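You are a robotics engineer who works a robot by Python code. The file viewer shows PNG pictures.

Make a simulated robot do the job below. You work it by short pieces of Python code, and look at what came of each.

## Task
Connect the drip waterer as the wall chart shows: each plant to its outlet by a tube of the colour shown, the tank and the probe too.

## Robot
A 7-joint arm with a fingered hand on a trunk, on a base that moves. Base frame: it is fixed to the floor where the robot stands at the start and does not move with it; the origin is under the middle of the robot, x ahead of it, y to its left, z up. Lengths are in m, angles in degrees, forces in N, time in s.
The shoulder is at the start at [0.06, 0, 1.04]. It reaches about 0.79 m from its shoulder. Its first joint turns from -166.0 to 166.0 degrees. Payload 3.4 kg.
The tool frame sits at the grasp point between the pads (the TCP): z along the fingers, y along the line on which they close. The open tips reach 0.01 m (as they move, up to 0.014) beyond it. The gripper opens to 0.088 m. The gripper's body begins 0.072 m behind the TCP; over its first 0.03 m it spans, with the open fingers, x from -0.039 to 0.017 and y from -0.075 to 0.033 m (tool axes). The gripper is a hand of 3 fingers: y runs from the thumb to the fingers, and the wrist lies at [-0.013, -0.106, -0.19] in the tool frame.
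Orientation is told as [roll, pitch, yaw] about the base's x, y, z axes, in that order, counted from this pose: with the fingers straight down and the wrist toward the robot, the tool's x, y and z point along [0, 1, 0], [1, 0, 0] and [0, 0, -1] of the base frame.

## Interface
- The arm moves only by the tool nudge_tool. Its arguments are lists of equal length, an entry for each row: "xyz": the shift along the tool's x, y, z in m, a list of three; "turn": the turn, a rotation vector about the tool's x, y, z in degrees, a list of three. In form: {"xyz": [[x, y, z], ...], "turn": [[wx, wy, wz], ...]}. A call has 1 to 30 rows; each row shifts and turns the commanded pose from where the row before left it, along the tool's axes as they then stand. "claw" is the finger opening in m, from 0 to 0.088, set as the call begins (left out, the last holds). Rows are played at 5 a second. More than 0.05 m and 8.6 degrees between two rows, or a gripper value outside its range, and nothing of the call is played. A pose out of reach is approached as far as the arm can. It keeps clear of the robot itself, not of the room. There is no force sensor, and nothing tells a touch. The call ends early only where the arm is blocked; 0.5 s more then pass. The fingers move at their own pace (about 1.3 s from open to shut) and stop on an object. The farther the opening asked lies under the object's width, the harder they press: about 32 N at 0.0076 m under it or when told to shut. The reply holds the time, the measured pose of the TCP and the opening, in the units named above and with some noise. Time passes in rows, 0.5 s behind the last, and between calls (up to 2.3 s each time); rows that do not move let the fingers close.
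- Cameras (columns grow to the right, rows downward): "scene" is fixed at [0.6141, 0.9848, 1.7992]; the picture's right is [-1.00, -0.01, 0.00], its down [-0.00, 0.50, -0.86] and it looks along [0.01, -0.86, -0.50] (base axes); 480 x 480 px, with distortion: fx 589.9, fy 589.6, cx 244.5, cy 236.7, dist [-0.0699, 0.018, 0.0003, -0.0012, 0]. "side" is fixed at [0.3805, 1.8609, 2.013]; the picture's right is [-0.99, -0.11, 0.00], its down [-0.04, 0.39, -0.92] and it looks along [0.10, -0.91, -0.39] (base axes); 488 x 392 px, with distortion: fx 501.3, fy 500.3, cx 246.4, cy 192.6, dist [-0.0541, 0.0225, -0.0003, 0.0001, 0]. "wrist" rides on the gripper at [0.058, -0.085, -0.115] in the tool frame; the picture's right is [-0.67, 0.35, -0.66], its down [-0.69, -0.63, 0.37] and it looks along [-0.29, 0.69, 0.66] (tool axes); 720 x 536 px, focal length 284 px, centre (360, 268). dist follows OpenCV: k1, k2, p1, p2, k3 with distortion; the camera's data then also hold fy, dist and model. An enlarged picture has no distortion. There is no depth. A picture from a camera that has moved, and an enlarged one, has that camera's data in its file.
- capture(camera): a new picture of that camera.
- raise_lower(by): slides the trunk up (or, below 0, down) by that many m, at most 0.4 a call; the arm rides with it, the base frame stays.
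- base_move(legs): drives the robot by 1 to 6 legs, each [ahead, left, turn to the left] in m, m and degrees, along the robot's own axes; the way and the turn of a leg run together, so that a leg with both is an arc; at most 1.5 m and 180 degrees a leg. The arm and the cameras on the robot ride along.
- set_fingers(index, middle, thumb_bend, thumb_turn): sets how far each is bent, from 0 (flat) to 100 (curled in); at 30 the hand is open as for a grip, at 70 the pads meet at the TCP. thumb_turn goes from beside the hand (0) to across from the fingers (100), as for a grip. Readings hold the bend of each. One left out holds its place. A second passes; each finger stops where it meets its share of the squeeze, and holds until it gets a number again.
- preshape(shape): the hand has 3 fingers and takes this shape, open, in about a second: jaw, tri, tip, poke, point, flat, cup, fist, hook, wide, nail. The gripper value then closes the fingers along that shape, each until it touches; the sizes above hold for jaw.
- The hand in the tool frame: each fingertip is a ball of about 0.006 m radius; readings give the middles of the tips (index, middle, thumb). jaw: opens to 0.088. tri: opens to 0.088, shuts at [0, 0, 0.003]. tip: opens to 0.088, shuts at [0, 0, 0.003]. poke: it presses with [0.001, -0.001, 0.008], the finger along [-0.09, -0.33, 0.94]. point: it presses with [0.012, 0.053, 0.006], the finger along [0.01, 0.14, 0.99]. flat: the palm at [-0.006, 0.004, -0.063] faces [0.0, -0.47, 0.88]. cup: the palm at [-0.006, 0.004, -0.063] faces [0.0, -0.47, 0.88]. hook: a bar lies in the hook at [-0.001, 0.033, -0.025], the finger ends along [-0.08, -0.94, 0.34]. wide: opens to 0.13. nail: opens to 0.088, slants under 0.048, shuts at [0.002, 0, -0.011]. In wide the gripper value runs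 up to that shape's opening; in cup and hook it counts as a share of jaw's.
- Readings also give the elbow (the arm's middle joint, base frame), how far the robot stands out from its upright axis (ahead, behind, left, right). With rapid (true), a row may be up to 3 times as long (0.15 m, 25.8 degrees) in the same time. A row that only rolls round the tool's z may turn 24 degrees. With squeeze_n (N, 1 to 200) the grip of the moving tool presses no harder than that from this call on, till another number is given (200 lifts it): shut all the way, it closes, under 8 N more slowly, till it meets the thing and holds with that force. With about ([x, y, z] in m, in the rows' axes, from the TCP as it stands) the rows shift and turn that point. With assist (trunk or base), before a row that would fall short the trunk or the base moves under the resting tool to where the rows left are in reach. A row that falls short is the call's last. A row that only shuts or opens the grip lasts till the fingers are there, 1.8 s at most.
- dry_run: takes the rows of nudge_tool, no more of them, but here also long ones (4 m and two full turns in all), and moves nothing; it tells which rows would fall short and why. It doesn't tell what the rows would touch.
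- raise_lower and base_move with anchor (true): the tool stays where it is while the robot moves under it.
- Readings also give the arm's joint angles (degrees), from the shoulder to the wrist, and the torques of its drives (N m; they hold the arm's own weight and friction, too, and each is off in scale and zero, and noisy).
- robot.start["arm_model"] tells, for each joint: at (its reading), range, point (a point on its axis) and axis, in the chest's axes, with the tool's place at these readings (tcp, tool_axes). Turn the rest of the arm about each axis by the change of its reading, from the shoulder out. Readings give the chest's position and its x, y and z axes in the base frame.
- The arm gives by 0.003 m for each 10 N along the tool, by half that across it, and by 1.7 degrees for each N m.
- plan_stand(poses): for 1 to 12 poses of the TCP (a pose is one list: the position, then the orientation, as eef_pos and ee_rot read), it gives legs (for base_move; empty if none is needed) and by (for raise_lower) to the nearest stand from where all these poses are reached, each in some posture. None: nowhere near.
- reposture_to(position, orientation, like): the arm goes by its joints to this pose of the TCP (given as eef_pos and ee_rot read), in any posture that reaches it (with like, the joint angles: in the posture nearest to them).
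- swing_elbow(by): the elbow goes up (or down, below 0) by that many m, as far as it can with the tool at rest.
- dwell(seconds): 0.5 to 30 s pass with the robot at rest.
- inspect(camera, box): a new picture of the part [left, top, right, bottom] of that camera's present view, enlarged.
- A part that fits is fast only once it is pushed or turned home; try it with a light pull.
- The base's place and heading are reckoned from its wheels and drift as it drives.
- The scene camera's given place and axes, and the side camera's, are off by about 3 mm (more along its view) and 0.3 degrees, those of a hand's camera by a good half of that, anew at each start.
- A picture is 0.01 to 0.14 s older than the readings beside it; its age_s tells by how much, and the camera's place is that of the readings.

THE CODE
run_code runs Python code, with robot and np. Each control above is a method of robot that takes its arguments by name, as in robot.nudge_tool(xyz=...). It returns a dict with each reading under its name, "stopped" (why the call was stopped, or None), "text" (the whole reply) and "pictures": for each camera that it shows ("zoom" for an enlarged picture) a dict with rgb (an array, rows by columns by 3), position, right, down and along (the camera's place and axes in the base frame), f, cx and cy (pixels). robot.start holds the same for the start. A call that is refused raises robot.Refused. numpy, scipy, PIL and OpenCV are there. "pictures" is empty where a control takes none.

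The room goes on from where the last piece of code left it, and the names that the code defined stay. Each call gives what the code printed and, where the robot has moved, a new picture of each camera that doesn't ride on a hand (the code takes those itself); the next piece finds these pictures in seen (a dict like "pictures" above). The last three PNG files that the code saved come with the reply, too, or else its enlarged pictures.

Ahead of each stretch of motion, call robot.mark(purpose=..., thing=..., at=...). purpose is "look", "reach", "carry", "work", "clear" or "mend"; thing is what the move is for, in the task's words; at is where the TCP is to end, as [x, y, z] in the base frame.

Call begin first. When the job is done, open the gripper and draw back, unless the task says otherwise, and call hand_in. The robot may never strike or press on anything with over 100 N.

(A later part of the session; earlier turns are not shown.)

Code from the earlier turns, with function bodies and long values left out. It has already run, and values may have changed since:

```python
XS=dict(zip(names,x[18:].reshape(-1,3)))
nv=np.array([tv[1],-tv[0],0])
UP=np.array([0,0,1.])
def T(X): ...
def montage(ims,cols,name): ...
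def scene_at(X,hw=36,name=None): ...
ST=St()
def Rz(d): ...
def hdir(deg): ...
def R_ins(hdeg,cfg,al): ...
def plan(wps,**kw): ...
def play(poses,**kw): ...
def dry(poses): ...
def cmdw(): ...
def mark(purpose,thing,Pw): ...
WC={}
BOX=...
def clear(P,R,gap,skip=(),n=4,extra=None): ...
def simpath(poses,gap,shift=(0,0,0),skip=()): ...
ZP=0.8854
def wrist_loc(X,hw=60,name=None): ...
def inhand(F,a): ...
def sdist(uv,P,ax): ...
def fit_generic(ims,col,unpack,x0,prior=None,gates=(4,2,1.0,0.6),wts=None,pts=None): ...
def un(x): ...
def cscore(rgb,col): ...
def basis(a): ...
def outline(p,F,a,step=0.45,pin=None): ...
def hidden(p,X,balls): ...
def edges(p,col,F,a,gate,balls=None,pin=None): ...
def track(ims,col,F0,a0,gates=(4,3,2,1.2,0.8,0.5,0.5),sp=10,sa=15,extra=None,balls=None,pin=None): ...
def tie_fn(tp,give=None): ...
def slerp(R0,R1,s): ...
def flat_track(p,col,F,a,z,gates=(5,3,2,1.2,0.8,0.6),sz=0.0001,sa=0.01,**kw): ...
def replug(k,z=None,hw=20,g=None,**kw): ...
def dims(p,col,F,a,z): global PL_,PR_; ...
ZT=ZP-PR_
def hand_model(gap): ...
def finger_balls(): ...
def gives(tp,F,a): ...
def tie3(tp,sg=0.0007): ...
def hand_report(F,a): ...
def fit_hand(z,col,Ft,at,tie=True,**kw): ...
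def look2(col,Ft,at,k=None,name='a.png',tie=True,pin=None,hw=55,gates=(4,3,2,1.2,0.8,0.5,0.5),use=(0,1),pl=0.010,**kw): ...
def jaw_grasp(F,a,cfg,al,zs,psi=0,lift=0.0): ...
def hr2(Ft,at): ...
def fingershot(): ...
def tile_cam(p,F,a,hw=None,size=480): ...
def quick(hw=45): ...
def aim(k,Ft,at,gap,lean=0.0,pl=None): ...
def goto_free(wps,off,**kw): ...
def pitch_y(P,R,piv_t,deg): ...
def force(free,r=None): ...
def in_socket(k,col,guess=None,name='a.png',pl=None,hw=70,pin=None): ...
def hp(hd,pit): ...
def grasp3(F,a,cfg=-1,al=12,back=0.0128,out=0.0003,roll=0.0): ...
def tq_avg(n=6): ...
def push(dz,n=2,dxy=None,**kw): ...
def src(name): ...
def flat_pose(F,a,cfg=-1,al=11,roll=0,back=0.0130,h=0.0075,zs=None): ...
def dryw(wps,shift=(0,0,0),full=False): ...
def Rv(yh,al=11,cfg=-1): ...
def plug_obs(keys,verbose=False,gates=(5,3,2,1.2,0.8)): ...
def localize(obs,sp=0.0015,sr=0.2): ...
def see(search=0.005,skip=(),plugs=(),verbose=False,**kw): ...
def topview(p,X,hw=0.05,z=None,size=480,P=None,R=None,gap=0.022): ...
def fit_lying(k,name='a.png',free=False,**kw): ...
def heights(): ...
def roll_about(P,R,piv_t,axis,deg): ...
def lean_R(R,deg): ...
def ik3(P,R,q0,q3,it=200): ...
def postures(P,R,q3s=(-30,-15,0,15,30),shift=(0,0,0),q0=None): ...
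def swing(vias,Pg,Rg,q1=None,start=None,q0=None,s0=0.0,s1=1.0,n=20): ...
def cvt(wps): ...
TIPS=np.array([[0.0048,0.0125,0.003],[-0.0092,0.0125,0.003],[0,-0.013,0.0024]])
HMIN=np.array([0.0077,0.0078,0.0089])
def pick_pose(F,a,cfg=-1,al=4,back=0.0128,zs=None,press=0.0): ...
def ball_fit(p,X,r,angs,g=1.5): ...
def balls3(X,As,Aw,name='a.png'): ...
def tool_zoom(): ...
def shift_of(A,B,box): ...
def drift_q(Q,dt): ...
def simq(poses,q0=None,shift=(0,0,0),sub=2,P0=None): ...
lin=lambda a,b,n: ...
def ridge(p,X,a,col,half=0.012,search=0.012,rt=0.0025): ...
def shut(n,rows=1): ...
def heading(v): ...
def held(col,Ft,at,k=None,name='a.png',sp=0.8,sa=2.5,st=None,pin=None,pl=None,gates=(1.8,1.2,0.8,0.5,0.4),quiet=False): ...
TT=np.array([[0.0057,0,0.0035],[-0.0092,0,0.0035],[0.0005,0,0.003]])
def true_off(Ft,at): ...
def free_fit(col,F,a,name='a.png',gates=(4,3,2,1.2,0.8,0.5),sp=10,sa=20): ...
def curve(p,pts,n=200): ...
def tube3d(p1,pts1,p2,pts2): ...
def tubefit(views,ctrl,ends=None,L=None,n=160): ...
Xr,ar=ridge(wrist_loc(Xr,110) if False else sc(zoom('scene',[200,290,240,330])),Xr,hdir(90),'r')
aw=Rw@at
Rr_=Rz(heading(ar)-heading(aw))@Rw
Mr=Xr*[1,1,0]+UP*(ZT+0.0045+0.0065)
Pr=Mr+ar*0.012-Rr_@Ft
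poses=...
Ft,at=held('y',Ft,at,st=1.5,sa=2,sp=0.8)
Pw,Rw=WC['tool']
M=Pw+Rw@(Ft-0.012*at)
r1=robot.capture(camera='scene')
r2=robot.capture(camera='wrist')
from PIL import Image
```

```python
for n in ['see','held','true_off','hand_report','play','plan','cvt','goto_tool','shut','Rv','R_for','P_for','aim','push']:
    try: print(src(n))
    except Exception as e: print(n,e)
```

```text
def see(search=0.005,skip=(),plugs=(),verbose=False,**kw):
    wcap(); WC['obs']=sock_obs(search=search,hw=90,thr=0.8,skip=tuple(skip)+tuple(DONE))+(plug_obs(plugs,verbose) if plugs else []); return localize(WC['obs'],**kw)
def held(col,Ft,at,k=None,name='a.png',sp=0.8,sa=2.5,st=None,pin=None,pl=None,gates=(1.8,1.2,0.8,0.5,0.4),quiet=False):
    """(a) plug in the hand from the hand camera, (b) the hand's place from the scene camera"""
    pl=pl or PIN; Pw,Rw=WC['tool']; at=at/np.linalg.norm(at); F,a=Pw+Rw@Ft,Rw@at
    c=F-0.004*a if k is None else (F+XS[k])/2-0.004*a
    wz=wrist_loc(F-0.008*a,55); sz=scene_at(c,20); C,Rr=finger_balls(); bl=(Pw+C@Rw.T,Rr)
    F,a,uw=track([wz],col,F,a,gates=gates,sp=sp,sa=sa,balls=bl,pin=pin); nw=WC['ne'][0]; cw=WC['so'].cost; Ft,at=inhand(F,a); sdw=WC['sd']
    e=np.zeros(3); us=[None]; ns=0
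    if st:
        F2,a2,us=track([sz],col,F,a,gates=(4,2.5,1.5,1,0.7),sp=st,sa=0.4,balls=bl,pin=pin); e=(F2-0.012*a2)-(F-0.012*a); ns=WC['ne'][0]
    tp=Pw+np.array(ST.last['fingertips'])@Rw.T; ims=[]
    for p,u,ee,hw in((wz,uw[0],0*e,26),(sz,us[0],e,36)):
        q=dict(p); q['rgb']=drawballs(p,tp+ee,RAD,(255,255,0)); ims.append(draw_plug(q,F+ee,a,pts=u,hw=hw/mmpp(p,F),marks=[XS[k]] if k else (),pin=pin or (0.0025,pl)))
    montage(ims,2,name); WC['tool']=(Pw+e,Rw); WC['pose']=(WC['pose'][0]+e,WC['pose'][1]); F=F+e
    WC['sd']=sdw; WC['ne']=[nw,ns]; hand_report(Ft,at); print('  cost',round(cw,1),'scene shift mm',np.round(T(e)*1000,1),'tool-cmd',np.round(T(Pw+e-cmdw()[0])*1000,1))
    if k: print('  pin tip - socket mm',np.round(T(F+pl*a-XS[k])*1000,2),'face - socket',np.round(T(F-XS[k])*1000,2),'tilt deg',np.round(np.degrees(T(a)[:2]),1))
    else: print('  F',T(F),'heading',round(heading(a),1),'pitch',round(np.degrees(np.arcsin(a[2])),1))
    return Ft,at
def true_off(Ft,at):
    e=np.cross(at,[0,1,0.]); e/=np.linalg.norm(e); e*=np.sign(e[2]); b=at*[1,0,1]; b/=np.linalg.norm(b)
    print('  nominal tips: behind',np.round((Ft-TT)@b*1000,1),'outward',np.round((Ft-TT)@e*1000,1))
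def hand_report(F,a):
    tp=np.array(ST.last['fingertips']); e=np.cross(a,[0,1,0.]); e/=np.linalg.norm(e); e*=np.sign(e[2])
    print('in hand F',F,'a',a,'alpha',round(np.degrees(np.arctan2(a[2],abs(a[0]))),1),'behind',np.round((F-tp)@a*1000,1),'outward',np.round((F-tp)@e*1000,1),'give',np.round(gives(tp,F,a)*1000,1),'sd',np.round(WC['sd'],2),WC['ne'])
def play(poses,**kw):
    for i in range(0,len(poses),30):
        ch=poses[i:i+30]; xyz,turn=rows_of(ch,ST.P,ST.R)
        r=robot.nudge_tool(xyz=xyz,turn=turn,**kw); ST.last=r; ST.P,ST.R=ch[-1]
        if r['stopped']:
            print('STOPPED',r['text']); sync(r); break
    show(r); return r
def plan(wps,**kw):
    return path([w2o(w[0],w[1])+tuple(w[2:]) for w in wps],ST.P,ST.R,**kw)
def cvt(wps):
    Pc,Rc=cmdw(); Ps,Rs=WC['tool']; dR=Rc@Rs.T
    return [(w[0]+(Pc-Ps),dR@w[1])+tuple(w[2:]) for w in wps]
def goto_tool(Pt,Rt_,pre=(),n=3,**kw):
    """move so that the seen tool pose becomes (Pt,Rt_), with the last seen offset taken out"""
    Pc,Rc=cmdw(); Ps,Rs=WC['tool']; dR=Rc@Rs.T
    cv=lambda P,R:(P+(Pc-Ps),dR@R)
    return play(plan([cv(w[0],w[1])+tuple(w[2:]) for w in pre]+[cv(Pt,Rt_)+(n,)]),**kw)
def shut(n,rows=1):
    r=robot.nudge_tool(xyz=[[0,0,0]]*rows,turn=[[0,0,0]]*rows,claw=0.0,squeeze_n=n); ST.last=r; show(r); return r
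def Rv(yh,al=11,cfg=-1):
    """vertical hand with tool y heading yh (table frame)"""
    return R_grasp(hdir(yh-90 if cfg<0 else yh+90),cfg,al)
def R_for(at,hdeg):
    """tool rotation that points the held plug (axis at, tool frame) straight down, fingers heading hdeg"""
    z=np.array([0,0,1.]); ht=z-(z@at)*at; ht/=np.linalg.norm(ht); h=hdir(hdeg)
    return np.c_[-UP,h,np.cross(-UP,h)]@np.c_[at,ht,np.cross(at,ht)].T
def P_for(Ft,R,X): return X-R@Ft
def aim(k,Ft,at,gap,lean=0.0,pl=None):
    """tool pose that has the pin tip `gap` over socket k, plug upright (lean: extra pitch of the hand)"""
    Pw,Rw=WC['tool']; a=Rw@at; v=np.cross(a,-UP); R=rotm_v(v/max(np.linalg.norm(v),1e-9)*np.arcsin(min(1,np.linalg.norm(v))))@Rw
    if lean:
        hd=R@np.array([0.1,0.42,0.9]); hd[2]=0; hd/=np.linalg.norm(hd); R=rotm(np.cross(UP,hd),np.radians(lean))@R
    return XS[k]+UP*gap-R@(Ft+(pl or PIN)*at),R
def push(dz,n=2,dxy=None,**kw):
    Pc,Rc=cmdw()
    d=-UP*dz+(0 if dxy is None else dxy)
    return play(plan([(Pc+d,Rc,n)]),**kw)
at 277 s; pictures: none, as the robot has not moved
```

```python
for n in ['ridge','topview','roll_about','R_grasp','pick_pose','flat_pose','grasp3','heights','force','simpath','swing','dryw','clear','balls3','mark','lean_R','R_ins']:
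    try: print(src(n))
    except Exception as e: print(n,e)
print(T(Xr),T(ar),T(Mr))
```

```text
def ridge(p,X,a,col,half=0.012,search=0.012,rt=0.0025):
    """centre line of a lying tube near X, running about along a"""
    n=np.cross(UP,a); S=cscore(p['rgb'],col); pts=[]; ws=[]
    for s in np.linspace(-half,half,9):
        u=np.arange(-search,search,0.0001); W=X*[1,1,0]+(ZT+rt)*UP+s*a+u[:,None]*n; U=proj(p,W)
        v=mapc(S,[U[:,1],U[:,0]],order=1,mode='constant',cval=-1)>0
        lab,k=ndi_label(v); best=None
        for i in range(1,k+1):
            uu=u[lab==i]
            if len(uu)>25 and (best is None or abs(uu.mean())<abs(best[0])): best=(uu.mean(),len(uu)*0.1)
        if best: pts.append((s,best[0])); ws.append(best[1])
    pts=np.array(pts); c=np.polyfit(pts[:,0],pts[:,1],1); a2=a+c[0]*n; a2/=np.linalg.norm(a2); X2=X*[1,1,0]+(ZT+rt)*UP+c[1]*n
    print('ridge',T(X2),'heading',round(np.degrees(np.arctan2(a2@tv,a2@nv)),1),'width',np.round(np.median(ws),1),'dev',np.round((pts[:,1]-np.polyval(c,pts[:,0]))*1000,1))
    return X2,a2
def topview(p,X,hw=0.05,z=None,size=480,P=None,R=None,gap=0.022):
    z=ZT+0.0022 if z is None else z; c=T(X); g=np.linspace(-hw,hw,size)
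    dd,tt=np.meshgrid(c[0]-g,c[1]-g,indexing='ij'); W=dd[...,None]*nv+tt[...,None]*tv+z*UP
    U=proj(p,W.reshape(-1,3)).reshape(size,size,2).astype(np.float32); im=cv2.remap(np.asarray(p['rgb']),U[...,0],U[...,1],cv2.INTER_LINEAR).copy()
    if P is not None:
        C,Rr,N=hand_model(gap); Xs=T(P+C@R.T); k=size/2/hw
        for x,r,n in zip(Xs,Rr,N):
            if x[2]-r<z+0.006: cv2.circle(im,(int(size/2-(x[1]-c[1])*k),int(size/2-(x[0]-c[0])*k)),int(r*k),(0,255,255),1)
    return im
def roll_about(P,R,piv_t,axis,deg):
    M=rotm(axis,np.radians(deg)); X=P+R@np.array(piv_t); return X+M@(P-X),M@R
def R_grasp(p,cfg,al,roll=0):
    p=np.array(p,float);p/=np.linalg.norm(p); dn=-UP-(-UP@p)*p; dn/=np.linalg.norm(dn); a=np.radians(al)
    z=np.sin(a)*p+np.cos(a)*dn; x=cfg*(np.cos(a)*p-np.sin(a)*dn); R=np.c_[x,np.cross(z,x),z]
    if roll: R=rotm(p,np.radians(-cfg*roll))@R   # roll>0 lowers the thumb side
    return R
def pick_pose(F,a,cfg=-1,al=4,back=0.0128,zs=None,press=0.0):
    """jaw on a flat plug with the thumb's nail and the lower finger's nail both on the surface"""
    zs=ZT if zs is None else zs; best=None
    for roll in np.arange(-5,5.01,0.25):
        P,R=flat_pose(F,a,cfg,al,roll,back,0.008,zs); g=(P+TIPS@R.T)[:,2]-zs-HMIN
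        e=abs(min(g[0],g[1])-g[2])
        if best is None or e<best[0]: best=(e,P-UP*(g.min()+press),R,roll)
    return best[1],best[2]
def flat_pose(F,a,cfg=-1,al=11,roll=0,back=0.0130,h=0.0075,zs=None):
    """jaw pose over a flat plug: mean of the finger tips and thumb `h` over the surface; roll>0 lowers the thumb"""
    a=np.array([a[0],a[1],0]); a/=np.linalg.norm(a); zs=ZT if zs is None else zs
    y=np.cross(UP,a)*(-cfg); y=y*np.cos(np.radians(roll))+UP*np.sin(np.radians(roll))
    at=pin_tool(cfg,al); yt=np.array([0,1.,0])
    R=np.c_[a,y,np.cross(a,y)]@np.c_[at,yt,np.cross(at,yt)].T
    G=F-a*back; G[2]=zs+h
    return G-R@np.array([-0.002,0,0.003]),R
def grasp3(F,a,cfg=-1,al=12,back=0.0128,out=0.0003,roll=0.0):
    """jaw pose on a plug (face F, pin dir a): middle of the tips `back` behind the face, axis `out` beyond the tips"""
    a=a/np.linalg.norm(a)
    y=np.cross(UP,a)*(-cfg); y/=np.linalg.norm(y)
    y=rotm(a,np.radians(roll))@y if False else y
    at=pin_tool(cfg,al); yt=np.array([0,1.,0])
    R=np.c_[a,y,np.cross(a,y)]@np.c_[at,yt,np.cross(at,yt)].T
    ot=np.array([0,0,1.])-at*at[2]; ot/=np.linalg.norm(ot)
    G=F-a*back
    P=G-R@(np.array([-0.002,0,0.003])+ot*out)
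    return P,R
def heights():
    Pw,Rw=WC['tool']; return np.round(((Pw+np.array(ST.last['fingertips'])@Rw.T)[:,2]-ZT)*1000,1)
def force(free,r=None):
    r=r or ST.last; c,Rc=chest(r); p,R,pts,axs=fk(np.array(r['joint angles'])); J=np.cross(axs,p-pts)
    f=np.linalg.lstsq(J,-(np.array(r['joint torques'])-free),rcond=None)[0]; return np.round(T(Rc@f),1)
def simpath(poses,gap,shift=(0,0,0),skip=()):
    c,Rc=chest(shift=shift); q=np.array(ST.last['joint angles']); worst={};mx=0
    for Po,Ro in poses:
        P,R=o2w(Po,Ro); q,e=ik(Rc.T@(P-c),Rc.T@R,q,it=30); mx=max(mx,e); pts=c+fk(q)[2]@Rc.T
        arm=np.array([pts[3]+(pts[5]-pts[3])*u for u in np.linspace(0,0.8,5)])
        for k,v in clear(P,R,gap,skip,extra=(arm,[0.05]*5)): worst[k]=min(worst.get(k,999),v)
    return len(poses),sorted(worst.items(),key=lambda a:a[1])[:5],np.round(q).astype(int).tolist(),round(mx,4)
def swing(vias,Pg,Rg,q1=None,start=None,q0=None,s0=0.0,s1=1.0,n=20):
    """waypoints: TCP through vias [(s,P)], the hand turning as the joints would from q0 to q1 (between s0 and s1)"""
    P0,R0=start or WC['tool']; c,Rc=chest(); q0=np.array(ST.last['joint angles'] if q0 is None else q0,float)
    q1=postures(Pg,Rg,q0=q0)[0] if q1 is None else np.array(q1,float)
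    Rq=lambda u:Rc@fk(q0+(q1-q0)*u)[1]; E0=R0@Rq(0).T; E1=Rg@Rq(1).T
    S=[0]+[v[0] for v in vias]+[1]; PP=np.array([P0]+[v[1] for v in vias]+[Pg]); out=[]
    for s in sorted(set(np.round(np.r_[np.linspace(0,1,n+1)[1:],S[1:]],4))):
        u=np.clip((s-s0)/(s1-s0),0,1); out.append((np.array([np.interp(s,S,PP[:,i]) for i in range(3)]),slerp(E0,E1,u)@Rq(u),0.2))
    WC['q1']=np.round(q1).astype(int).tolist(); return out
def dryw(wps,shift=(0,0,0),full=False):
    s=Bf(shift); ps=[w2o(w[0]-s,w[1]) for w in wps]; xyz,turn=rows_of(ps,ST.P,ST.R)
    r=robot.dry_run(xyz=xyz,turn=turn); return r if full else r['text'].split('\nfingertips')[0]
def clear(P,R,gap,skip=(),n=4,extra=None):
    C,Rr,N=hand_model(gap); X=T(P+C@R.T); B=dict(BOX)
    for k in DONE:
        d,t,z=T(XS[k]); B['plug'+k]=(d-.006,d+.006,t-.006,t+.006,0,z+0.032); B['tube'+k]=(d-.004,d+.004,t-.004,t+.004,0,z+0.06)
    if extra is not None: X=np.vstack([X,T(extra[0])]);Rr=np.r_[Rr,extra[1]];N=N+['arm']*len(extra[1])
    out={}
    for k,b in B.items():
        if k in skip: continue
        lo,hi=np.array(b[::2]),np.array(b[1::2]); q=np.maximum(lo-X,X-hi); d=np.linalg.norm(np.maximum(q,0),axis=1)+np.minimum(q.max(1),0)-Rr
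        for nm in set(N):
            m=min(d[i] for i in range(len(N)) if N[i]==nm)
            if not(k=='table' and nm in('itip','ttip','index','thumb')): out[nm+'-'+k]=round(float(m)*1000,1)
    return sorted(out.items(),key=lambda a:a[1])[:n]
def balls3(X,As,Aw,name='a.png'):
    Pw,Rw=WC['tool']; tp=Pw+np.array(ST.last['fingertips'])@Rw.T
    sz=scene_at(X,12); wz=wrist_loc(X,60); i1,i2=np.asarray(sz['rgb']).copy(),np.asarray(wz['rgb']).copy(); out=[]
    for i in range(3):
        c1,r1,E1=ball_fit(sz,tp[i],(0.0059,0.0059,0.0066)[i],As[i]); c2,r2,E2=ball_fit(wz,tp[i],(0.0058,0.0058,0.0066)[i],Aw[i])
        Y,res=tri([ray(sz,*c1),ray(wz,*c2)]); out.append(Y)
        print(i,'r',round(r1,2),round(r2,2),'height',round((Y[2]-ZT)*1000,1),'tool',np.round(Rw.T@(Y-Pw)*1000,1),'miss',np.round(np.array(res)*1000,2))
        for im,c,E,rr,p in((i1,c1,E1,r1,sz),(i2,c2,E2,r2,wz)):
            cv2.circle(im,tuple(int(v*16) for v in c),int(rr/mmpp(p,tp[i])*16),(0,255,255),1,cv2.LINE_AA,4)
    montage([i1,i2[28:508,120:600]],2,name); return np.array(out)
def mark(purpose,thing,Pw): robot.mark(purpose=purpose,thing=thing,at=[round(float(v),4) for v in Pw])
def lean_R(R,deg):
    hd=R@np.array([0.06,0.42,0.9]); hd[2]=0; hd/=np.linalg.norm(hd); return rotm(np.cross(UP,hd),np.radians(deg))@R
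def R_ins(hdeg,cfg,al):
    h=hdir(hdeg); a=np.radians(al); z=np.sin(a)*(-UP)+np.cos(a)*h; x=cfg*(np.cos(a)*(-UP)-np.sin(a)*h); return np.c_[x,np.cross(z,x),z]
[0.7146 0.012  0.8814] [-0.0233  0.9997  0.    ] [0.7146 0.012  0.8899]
at 277 s; pictures: none, as the robot has not moved
```

```python
Pw,Rw=see(plugs=('ka','r2b','g1b','r1b'))
Ft,at=held('y',Ft,at,st=2.0)
true_off(Ft,at); print(heights())
Pw,Rw=WC['tool']; F=Pw+Rw@Ft; a=Rw@at
sz=scene_at(F-0.008*a,40); 
montage([topview(sz,F-0.008*a,0.04), topview(wrist_loc(F-0.008*a,70),F-0.008*a,0.04), np.asarray(sz['rgb'])],3,'b.png')
print(ST.last['joint angles'],ST.last['joint torques'])
print(TT,TIPS,HMIN)
```

```text
loc ['pr2b', 'pr1b'] cost 2.5 tool-reading mm [-1.4  2.5  0. ] tool-cmd [-1.7  3.9  0.4] sd [0.9  0.52 0.93] rot [-0.01  0.09  0.04]
in hand F [-0.0141 -0.001   0.0063] a [-0.9981  0.0037  0.0611] alpha 3.5 behind [19.3  4.9 14.4] outward [2.5 1.2 2.6] give [-2.6 -2.1 -3.1] sd [0.33 0.32 0.51 2.1  0.96] [53, 51]
  cost 0.4 scene shift mm [-0.9 -0.2 -0.1] tool-cmd [-2.6  3.7  0.3]
  F [0.7149 0.0241 0.8924] heading 91.5 pitch -0.7
  nominal tips: behind [20.   5.1 14.8] outward [1.6 2.5 2.4]
[16.1 14.6 16.5]
[19.2, 68.8, 54.9, 47.4, -37.3, 115.1, -162.2] [0.21, -11.51, 2.89, -4.18, 0.03, 0.6, 0.03]
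[[ 0.0057  0.      0.0035]
 [-0.0092  0.      0.0035]
 [ 0.0005  0.      0.003 ]] [[ 0.0048  0.0125  0.003 ]
 [-0.0092  0.0125  0.003 ]
 [ 0.     -0.013   0.0024]] [0.0077 0.0078 0.0089]
at 277 s; pictures: a.png, b.png
```

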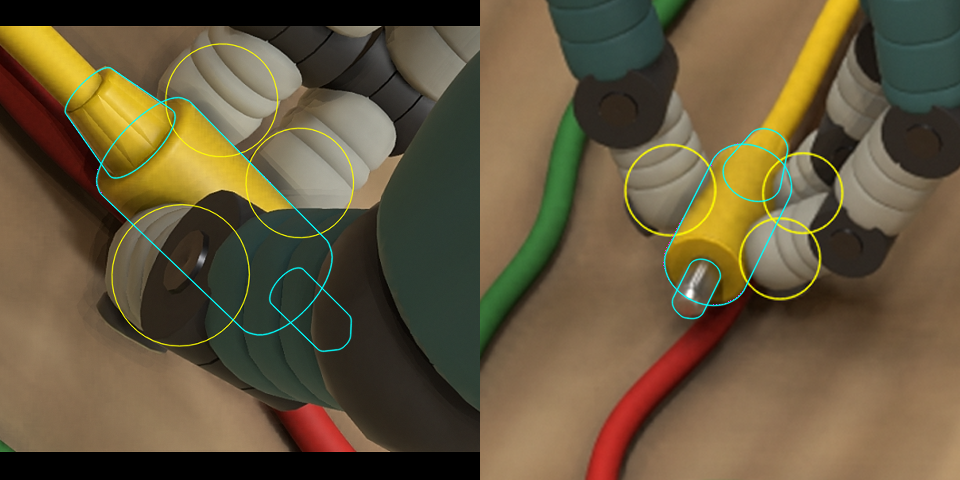

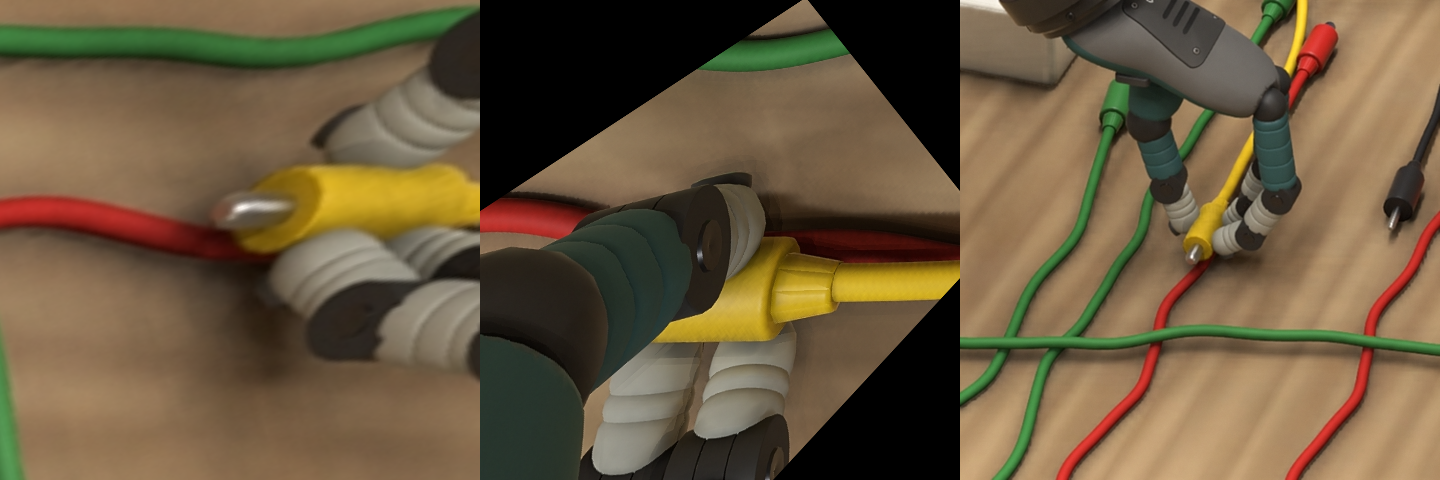

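```python
Pw,Rw=WC['tool']; F=Pw+Rw@Ft; a=Rw@at
a0=a*[1,1,0]; a0/=np.linalg.norm(a0)
F1=F.copy(); F1[2]=ZT+0.0113
P1=Pw+(F1-F)
P2,R2=grasp3(F1,a0,-1,11,back=0.0125,out=-0.0006)
print(T(P1),T(P2),np.round(((P2+TT@R2.T)[:,2]-ZT)*1000,1))
ps=plan(cvt([(P1,Rw,1),(P2,R2,5)]))
print(simpath(ps,0.008)); print(dryw(cvt([(P1,Rw),(P2,R2)])))
```

```text
[0.7142 0.0097 0.8958] [0.7153 0.0091 0.8922] [ 8.7 11.6 10.2]
(8, [('mtip-table', 5.2), ('mid-table', 10.1), ('cam-pump', 65.0), ('palm-table', 71.0)], [21, 71, 54, 45, -32, 115, -168], 0.0013)
every row is in reach
at 277 s; pictures: scene, side
```

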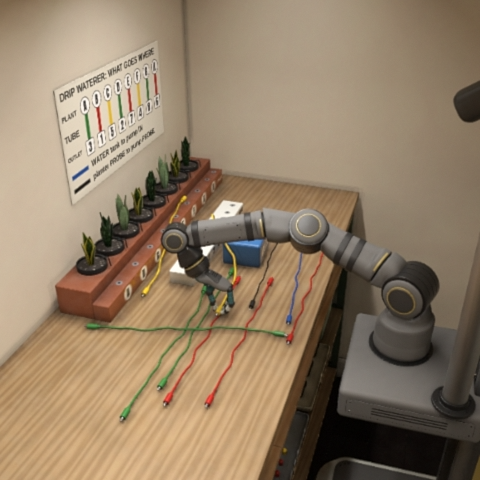

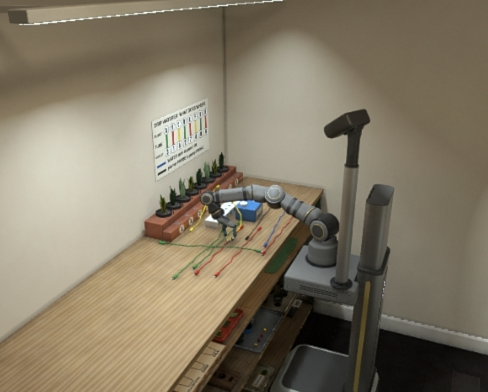

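```python
mark('work','yellow tube plug (seat it in the fingers)',P2)
free=np.array(ST.last['joint torques'])
w=cvt([(P1,Rw,1),(P2,R2,5)])
r=play(plan(w[:1]))
r=play(plan(w[1:]),claw=0.0,squeeze_n=3)
print(force(free))
Pw,Rw=see(plugs=('ka','r2b','g1b','r1b'))
Fg,ag=inhand(F1,a0)
Ft,at=held('y',Fg,ag,st=2.0,sp=1.5,sa=5)
true_off(Ft,at); print(heights())
```

```text
t 277.8 stopped None TCP(dtz) [0.7173 0.006  0.8966] off cmd mm [0.5 0.  1.1] deg [-0.2  0.1  0.2] gap 0.0063
  q [19.4, 68.9, 54.8, 47.8, -37.3, 114.8, -162.2] tq [-0.08, -11.35, 2.89, -4.14, -0.01, 0.61, 0.0] elbow [ 0.5121 -0.0597  1.113 ] tips [[0.005, 0.0085, 0.0026], [-0.0093, 0.0094, 0.0048], [0.0, -0.0109, 0.0028]] [67.0, 67.0, 66.0, 100.0]
t 279.5 stopped None TCP(dtz) [0.7169 0.0056 0.8924] off cmd mm [-1.   0.2  0.6] deg [-0.1  0.2 -0.1] gap 0.0062
  q [20.4, 71.0, 53.9, 44.1, -32.4, 115.6, -168.2] tq [-0.12, -11.02, 2.89, -4.01, 0.16, 0.2, -0.06] elbow [ 0.5178 -0.064   1.108 ] tips [[0.0055, 0.0094, 0.004], [-0.0093, 0.0094, 0.0048], [0.0015, -0.0119, 0.0033]] [66.0, 66.0, 66.0, 100.0]
[-0.9 -0.8  1.5]
loc [] cost 0 tool-reading mm [0.  1.9 0.3] tool-cmd [-1.   2.1  0.8] sd [1. 1. 1.] rot [0. 0. 0.]
in hand F [-0.0161  0.0022  0.005 ] a [-0.9845  0.0213  0.174 ] alpha 10.0 behind [21.3  6.6 17.9] outward [-2.7 -0.9 -1.3] give [-4.4 -5.1  0.5] sd [1.3  1.46 1.29 4.67 3.89] [9, 74]
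  cost 1.2 scene shift mm [ 0.9  1.1 -2.1] tool-cmd [-0.1  3.3 -1.3]
  F [0.7152 0.0253 0.8887] heading 92.5 pitch 1.0
  nominal tips: behind [21.7  7.  16.7] outward [-2.3  0.3 -0.9]
[6.8 8.8 8.1]
at 280 s; pictures: scene, side, a.png
```

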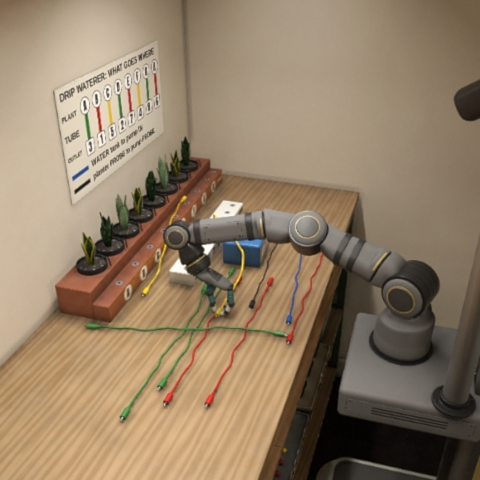

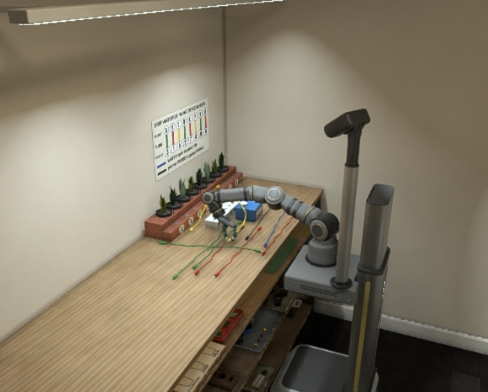

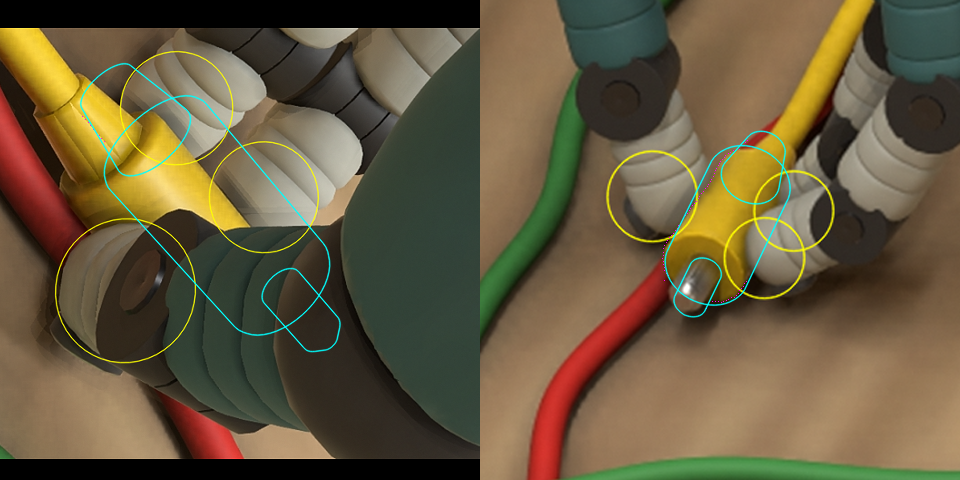

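```python
Pw,Rw=see(plugs=('ka','r2b','g1b'),verbose=True)
Ft,at=held('y',np.array([-0.0141,-0.001,0.0075]),np.array([-0.99,0.0,0.12]),st=2.0,sp=2,sa=6,gates=(3,2,1.2,0.8,0.5,0.4))
true_off(Ft,at); print(heights())
Pw,Rw=WC['tool']; F=Pw+Rw@Ft; a=Rw@at
sz=scene_at(F-0.008*a,25); 
montage([np.asarray(sz['rgb']),np.asarray(wrist_loc(F-0.008*a,80)['rgb'])[28:508,120:600]],2,'b.png')
```

```text
ka 0.181 [90] 45.9 [1.1 6.7 0. ] 22.0 False
loc [] cost 0 tool-reading mm [0.  1.9 0.3] tool-cmd [-1.   2.1  0.8] sd [1. 1. 1.] rot [0. 0. 0.]
in hand F [-0.0142 -0.0014  0.008 ] a [-0.9919 -0.0523  0.1158] alpha 6.7 behind [20.5  5.8 15.5] outward [1.7 2.6 2.8] give [-2.6 -1.7 -1.6] sd [0.6  0.71 0.86 3.78 2.08] [52, 70]
  cost 2.0 scene shift mm [-1.5  0.2  0.1] tool-cmd [-2.5  2.3  0.9]
  F [0.7164 0.0232 0.8876] heading 88.3 pitch 4.3
  nominal tips: behind [20.2  5.4 15.1] outward [2.1 3.9 3.2]
[ 8.9 10.9 10.2]
at 280 s; pictures: a.png, b.png
```

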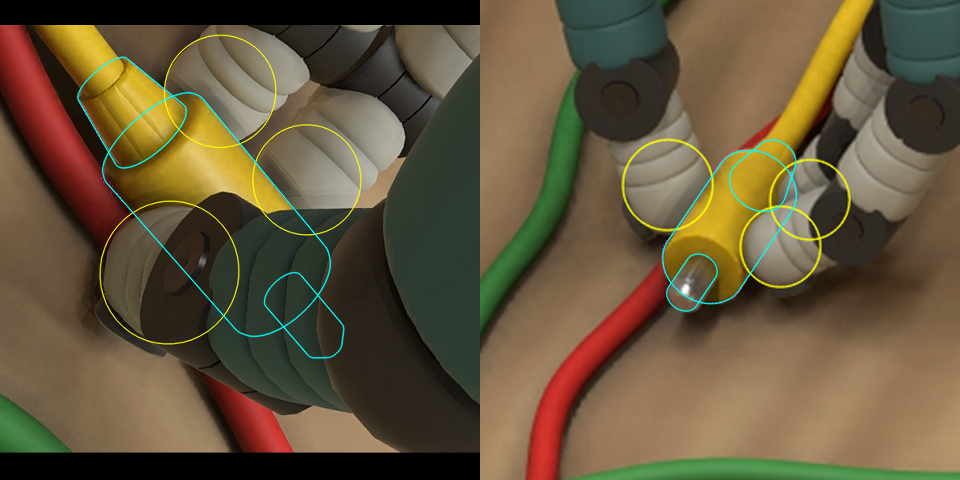

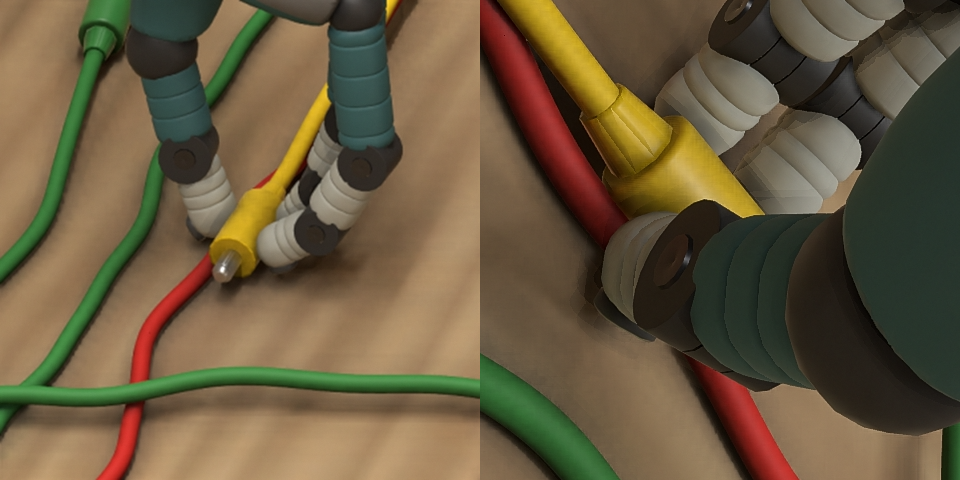

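```python
print(src('hand_model')); print(src('postures')); print(src('reach')); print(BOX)
for h in range(-40,50,10):
    row=[]
    for al in (3,5,7,9,11):
        R=R_ins(h,-1,al); a_t=R.T@(-UP); Ft_=np.array([-0.002,0,0.003])+a_t*0.0125
        P=XS['C']-R@Ft_; c=clear(P,R,0.008,n=8); c=[x for x in c if not x[0].startswith(('mtip','mid-ledge','ttip','thumb-ledge'))]
        W=T(P+R@np.array([-0.013,-0.106,-0.19]))
        row.append((c[0][0],c[0][1]))
    print(h,np.round(W,3),row)
```

```text
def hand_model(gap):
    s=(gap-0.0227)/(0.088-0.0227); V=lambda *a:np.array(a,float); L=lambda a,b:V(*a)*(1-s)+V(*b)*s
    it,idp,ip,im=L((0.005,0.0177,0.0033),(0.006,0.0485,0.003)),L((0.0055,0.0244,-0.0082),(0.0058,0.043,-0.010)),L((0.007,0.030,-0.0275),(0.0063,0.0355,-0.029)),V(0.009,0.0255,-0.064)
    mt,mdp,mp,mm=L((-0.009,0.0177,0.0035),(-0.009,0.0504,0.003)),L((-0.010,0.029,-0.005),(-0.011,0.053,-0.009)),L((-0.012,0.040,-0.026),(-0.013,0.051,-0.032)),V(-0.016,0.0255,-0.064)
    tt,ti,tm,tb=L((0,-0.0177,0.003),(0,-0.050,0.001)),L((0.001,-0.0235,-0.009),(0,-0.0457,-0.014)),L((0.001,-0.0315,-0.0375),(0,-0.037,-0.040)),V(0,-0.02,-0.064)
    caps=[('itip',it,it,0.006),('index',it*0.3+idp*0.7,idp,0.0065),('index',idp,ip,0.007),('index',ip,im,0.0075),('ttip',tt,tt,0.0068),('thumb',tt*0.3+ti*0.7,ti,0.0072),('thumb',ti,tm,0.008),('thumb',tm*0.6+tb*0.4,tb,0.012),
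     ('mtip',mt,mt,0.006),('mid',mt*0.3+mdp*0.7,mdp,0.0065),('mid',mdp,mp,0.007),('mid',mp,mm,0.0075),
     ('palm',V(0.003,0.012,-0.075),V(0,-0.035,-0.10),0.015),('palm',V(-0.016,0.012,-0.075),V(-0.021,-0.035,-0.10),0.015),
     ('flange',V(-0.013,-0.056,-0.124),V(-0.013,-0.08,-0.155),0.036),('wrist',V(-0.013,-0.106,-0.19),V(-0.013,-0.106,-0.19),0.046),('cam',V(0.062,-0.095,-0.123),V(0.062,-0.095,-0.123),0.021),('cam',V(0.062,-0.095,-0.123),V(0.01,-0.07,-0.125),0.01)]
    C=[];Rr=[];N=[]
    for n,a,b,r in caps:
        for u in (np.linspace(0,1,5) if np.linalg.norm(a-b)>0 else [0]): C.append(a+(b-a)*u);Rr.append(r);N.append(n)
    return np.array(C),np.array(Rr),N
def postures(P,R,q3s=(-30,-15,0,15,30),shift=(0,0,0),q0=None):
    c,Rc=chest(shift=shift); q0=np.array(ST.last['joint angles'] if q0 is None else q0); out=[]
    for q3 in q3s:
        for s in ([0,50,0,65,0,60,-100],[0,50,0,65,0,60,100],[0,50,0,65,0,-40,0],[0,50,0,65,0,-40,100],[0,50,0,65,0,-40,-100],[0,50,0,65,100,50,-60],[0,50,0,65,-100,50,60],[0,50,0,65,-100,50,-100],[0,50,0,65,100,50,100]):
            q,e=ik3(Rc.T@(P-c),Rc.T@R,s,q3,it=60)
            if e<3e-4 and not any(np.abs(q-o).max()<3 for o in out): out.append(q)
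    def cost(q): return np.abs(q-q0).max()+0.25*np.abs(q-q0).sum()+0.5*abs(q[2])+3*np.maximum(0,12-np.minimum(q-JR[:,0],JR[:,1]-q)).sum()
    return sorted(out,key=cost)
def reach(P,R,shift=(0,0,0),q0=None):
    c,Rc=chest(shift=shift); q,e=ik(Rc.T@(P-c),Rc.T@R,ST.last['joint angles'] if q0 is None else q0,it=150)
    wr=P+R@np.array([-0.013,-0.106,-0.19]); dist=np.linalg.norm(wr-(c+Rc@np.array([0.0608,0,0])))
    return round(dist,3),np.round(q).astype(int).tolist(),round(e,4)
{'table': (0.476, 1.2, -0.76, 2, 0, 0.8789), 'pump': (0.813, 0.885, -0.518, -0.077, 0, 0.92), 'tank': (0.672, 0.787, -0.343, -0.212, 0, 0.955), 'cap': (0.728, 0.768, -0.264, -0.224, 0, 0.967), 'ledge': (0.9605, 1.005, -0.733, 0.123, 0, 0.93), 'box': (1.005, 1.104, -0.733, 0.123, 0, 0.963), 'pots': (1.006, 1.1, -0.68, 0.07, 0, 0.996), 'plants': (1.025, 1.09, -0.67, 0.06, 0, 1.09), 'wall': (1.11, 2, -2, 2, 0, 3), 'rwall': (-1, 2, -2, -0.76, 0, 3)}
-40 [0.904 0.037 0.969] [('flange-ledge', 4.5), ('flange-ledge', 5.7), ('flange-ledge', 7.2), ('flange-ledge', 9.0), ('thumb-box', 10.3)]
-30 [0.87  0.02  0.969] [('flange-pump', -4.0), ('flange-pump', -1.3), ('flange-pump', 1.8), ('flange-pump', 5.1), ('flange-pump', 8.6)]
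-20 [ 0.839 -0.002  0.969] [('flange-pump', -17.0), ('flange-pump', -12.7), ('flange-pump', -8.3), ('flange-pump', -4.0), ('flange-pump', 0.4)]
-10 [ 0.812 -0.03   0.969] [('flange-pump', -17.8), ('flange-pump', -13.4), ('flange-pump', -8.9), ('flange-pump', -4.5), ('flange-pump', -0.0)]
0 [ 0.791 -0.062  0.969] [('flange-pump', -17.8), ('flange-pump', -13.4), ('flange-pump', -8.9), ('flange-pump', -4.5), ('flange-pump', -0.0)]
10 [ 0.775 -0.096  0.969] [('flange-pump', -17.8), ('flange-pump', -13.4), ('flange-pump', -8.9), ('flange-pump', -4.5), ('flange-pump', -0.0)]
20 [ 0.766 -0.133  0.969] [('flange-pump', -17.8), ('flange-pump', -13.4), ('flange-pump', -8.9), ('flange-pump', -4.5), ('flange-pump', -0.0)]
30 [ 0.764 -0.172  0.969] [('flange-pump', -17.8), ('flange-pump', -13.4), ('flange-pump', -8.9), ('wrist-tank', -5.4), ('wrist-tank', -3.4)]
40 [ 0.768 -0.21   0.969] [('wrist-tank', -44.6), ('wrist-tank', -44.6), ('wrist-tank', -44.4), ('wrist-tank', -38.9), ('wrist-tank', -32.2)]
at 280 s; pictures: none, as the robot has not moved
```

```python
Pw,Rw=WC['tool']; F=Pw+Rw@Ft
a0=hdir(88); F1=F-nv*0.013; F1[2]=ZP
P2,R2=pick_pose(F1,a0,-1,3,back=0.0125,press=0.0008)
Pm,Rm=P2+UP*0.0022,R2
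print(T(Pw),T(P2),np.round(((P2+TT@R2.T)[:,2]-ZT)*1000,1))
w=cvt([(Pm,Rm,4),(P2,R2,2)]); print(simpath(plan(w),0.008))
mark('mend','yellow tube plug (level grip again)',P2)
r=play(plan(w)); print(force(free))
Pw,Rw=see(plugs=('ka','r2b'))
Ft,at=held('y',np.array([-0.0143,-0.0005,0.0055]),np.array([-0.998,0.0,0.05]),st=2.0,sp=2,sa=5,gates=(3,2,1.2,0.8,0.5,0.4))
true_off(Ft,at); print(heights())
```

```text
[0.7154 0.0077 0.8927] [0.7029 0.0085 0.8892] [6.5 7.3 7.3]
(8, [('mtip-table', 0.2), ('mid-table', 4.9), ('cam-pump', 66.2), ('palm-table', 68.9)], [23, 66, 53, 56, -33, 109, -159], 0.0001)
t 281.2 stopped None TCP(dtz) [0.7051 0.0069 0.8913] off cmd mm [-0.2  0.7  3. ] deg [ 0.2 -0.1 -0.1] gap 0.0063
  q [22.5, 66.0, 52.7, 54.8, -32.3, 110.1, -159.0] tq [0.51, -8.28, 2.02, -0.92, 0.09, 0.42, 0.07] elbow [ 0.5112 -0.0704  1.1293] tips [[0.0052, 0.0074, 0.0035], [-0.0093, 0.0094, 0.0048], [-0.0002, -0.0122, 0.0032]] [68.0, 67.0, 66.0, 100.0]
[ 6.3 -0.4  6.7]
loc [] cost 0 tool-reading mm [ 0.9  2.  -0. ] tool-cmd [0.6 2.7 2.9] sd [1. 1. 1.] rot [0. 0. 0.]
in hand F [-0.015  -0.0017  0.0071] a [-0.9988  0.0051  0.0494] alpha 2.8 behind [20.3  5.8 15.1] outward [2.6 2.  3.1] give [-2.9 -1.2 -2.4] sd [0.55 0.61 0.94 3.44 1.61] [55, 60]
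  cost 1.7 scene shift mm [-1.8 -0.7  0.2] tool-cmd [-1.1  2.   3.1]
  F [0.7066 0.0235 0.8853] heading 88.2 pitch 0.4
  nominal tips: behind [20.9  6.  15.7] outward [2.6 3.3 3.3]
[8.6 8.1 9.6]
at 281 s; pictures: scene, side, a.png
```

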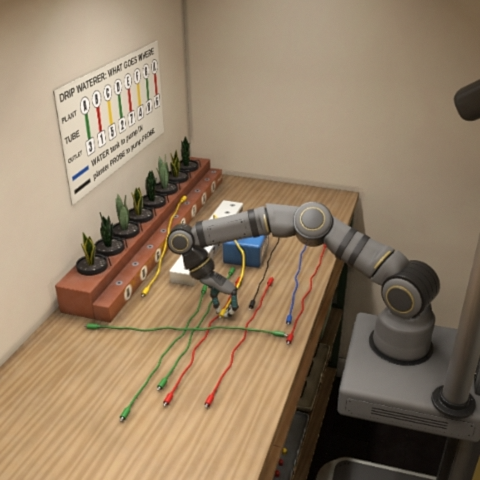

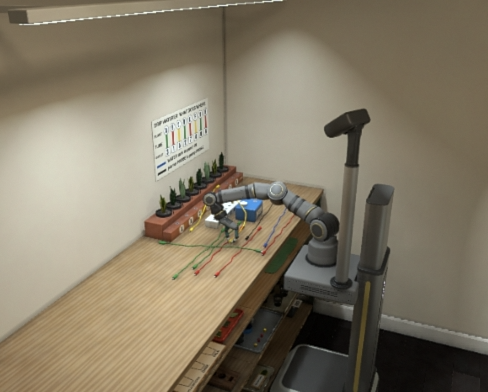

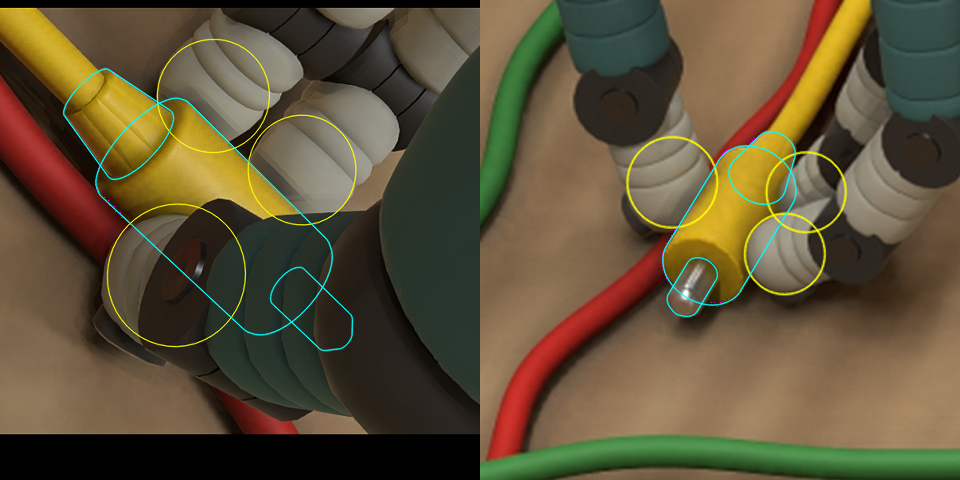

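```python
Pw,Rw=WC['tool']; Pc,Rc=cmdw()
mark('mend','yellow tube plug (free of the red tube)',Pw+UP*0.009-nv*0.008)
r=play(plan([(Pc+UP*0.004+nv*0.001,Rc,2),(Pc+UP*0.011-nv*0.002,Rc,2),(Pc+UP*0.012-nv*0.010,Rc,2)]),claw=0.0,squeeze_n=8)
free=np.array(ST.last['joint torques'])
Pw,Rw=see(plugs=('ka','r2b'))
Ft,at=held('y',Ft,at,st=2.0,sp=1.5,sa=4,gates=(3,2,1.2,0.8,0.5,0.4))
true_off(Ft,at); print(heights())
Pw,Rw=WC['tool']; F=Pw+Rw@Ft; a=Rw@at
sz=scene_at(F-0.008*a,40); 
montage([topview(sz,F-0.008*a,0.04), np.asarray(sz['rgb'])],2,'b.png')
```

```text
t 283.3 stopped None TCP(dtz) [0.6948 0.0061 0.9007] off cmd mm [-0.5 -0.1  0.4] deg [ 0.3  0.3 -0.1] gap 0.0056
  q [24.9, 63.1, 53.6, 59.8, -30.9, 109.2, -157.8] tq [0.53, -11.4, 3.54, -3.85, 0.11, 0.62, 0.06] elbow [ 0.5009 -0.0799  1.1409] tips [[0.0054, 0.0081, 0.0045], [-0.0101, 0.0082, 0.0028], [0.0002, -0.0127, 0.0029]] [68.0, 68.0, 66.0, 100.0]
loc [] cost 0 tool-reading mm [ 0.7  2.2 -0.7] tool-cmd [ 0.1  2.1 -0.3] sd [1. 1. 1.] rot [0. 0. 0.]
in hand F [-0.0147 -0.0016  0.0073] a [-0.9969  0.0263  0.0741] alpha 4.3 behind [20.   4.7 15.5] outward [1.3 4.1 3.3] give [-2.2 -1.8 -2.1] sd [0.46 0.48 0.75 3.02 1.39] [57, 63]
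  cost 1.3 scene shift mm [-1.5 -0.5 -0.9] tool-cmd [-1.4  1.6 -1.2]
  F [0.6962 0.0228 0.8927] heading 89.4 pitch -0.9
  nominal tips: behind [20.6  5.8 15.5] outward [2.2 3.4 3.1]
[15.3 17.9 17.5]
at 283 s; pictures: scene, side, a.png, b.png
```

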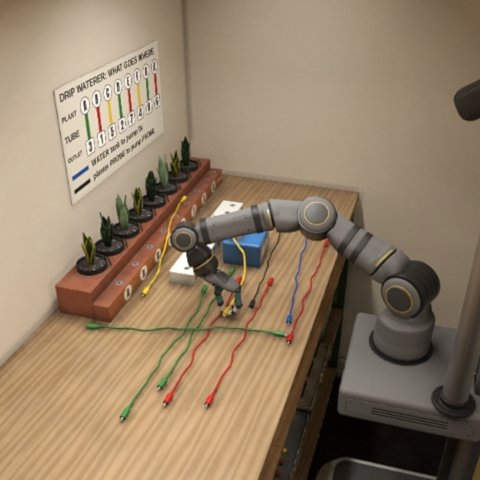

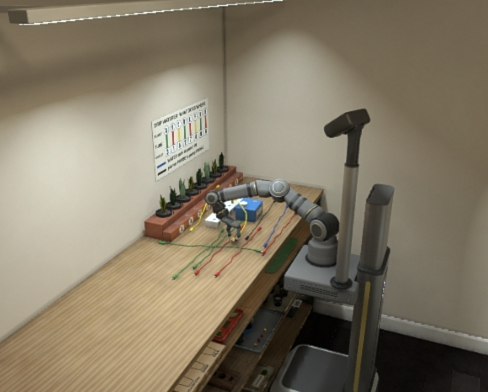

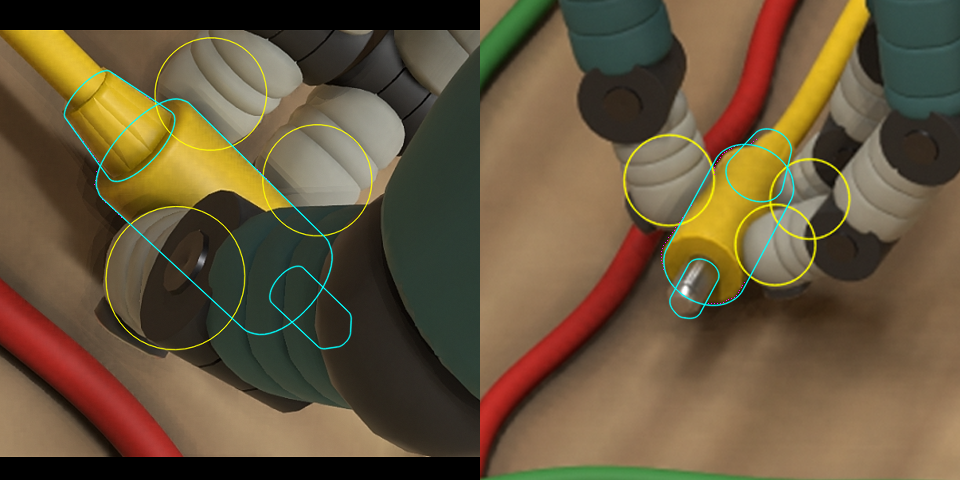

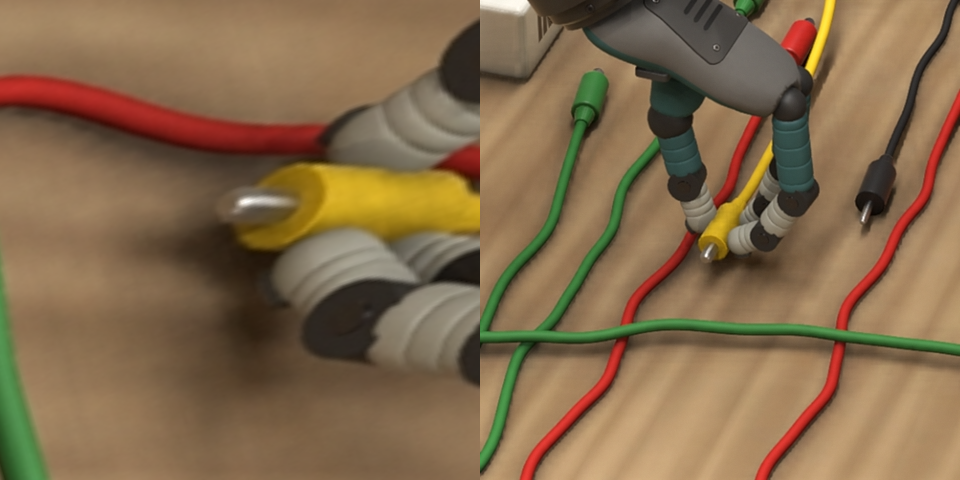

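```python
Pw,Rw=WC['tool']; F=Pw+Rw@Ft
a0=hdir(89); F1=F-nv*0.013; F1[2]=ZP
P2,R2=pick_pose(F1,a0,-1,3,back=0.0130,press=0.0008)
w=cvt([(P2+UP*0.008,R2,2),(P2+UP*0.003,R2,1),(P2,R2,2)])
mark('mend','yellow tube plug (level grip again)',P2)
r=play(plan(w[:2])); r=play(plan(w[2:]),claw=0.0,squeeze_n=3); print(force(free))
Pw,Rw=see(plugs=('ka','r2b'))
Ft,at=held('y',np.array([-0.0145,-0.001,0.0058]),np.array([-0.998,0.0,0.05]),st=2.0,sp=2,sa=5,gates=(3,2,1.2,0.8,0.5,0.4))
true_off(Ft,at); print(heights())
```

```text
t 284.6 stopped None TCP(dtz) [0.684  0.0065 0.895 ] off cmd mm [-0.3  0.4  1.5] deg [ 0.1  0.  -0.1] gap 0.0056
  q [27.0, 61.3, 53.9, 65.8, -30.8, 106.4, -157.3] tq [0.04, -10.44, 3.44, -4.28, 0.02, 0.53, 0.05] elbow [ 0.4954 -0.0874  1.1493] tips [[0.0054, 0.0081, 0.0045], [-0.0101, 0.0082, 0.0028], [0.0002, -0.0127, 0.0029]] [68.0, 68.0, 66.0, 100.0]
t 285.7 stopped None TCP(dtz) [0.6847 0.0066 0.8914] off cmd mm [0.4 0.5 0.9] deg [ 0.1  0.  -0.1] gap 0.0049
  q [26.9, 61.5, 53.7, 65.7, -31.0, 106.1, -157.4] tq [0.1, -9.81, 3.15, -4.08, -0.01, 0.32, -0.03] elbow [ 0.4945 -0.0885  1.149 ] tips [[0.0044, 0.0084, 0.0044], [-0.0092, 0.0088, 0.0047], [0.0002, -0.0127, 0.0029]] [67.0, 67.0, 67.0, 100.0]
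[-1.6 -0.7  4. ]
loc [] cost 0 tool-reading mm [-0.   1.8  0.1] tool-cmd [0.4 2.3 1. ] sd [1. 1. 1.] rot [0. 0. 0.]
in hand F [-0.0145 -0.0017  0.0071] a [-0.9967  0.0076  0.081 ] alpha 4.6 behind [18.9  5.4 15. ] outward [1.2 2.  3. ] give [-2.2 -1.8 -2. ] sd [0.45 0.48 0.76 3.07 1.46] [62, 72]
  cost 0.8 scene shift mm [-2.5 -0.7 -1. ] tool-cmd [-2.1  1.6 -0. ]
  F [0.6842 0.0225 0.8841] heading 89.3 pitch -1.8
  nominal tips: behind [20.4  5.5 15.3] outward [2.  3.2 2.9]
[6.8 7.2 8.9]
at 286 s; pictures: scene, side, a.png
```

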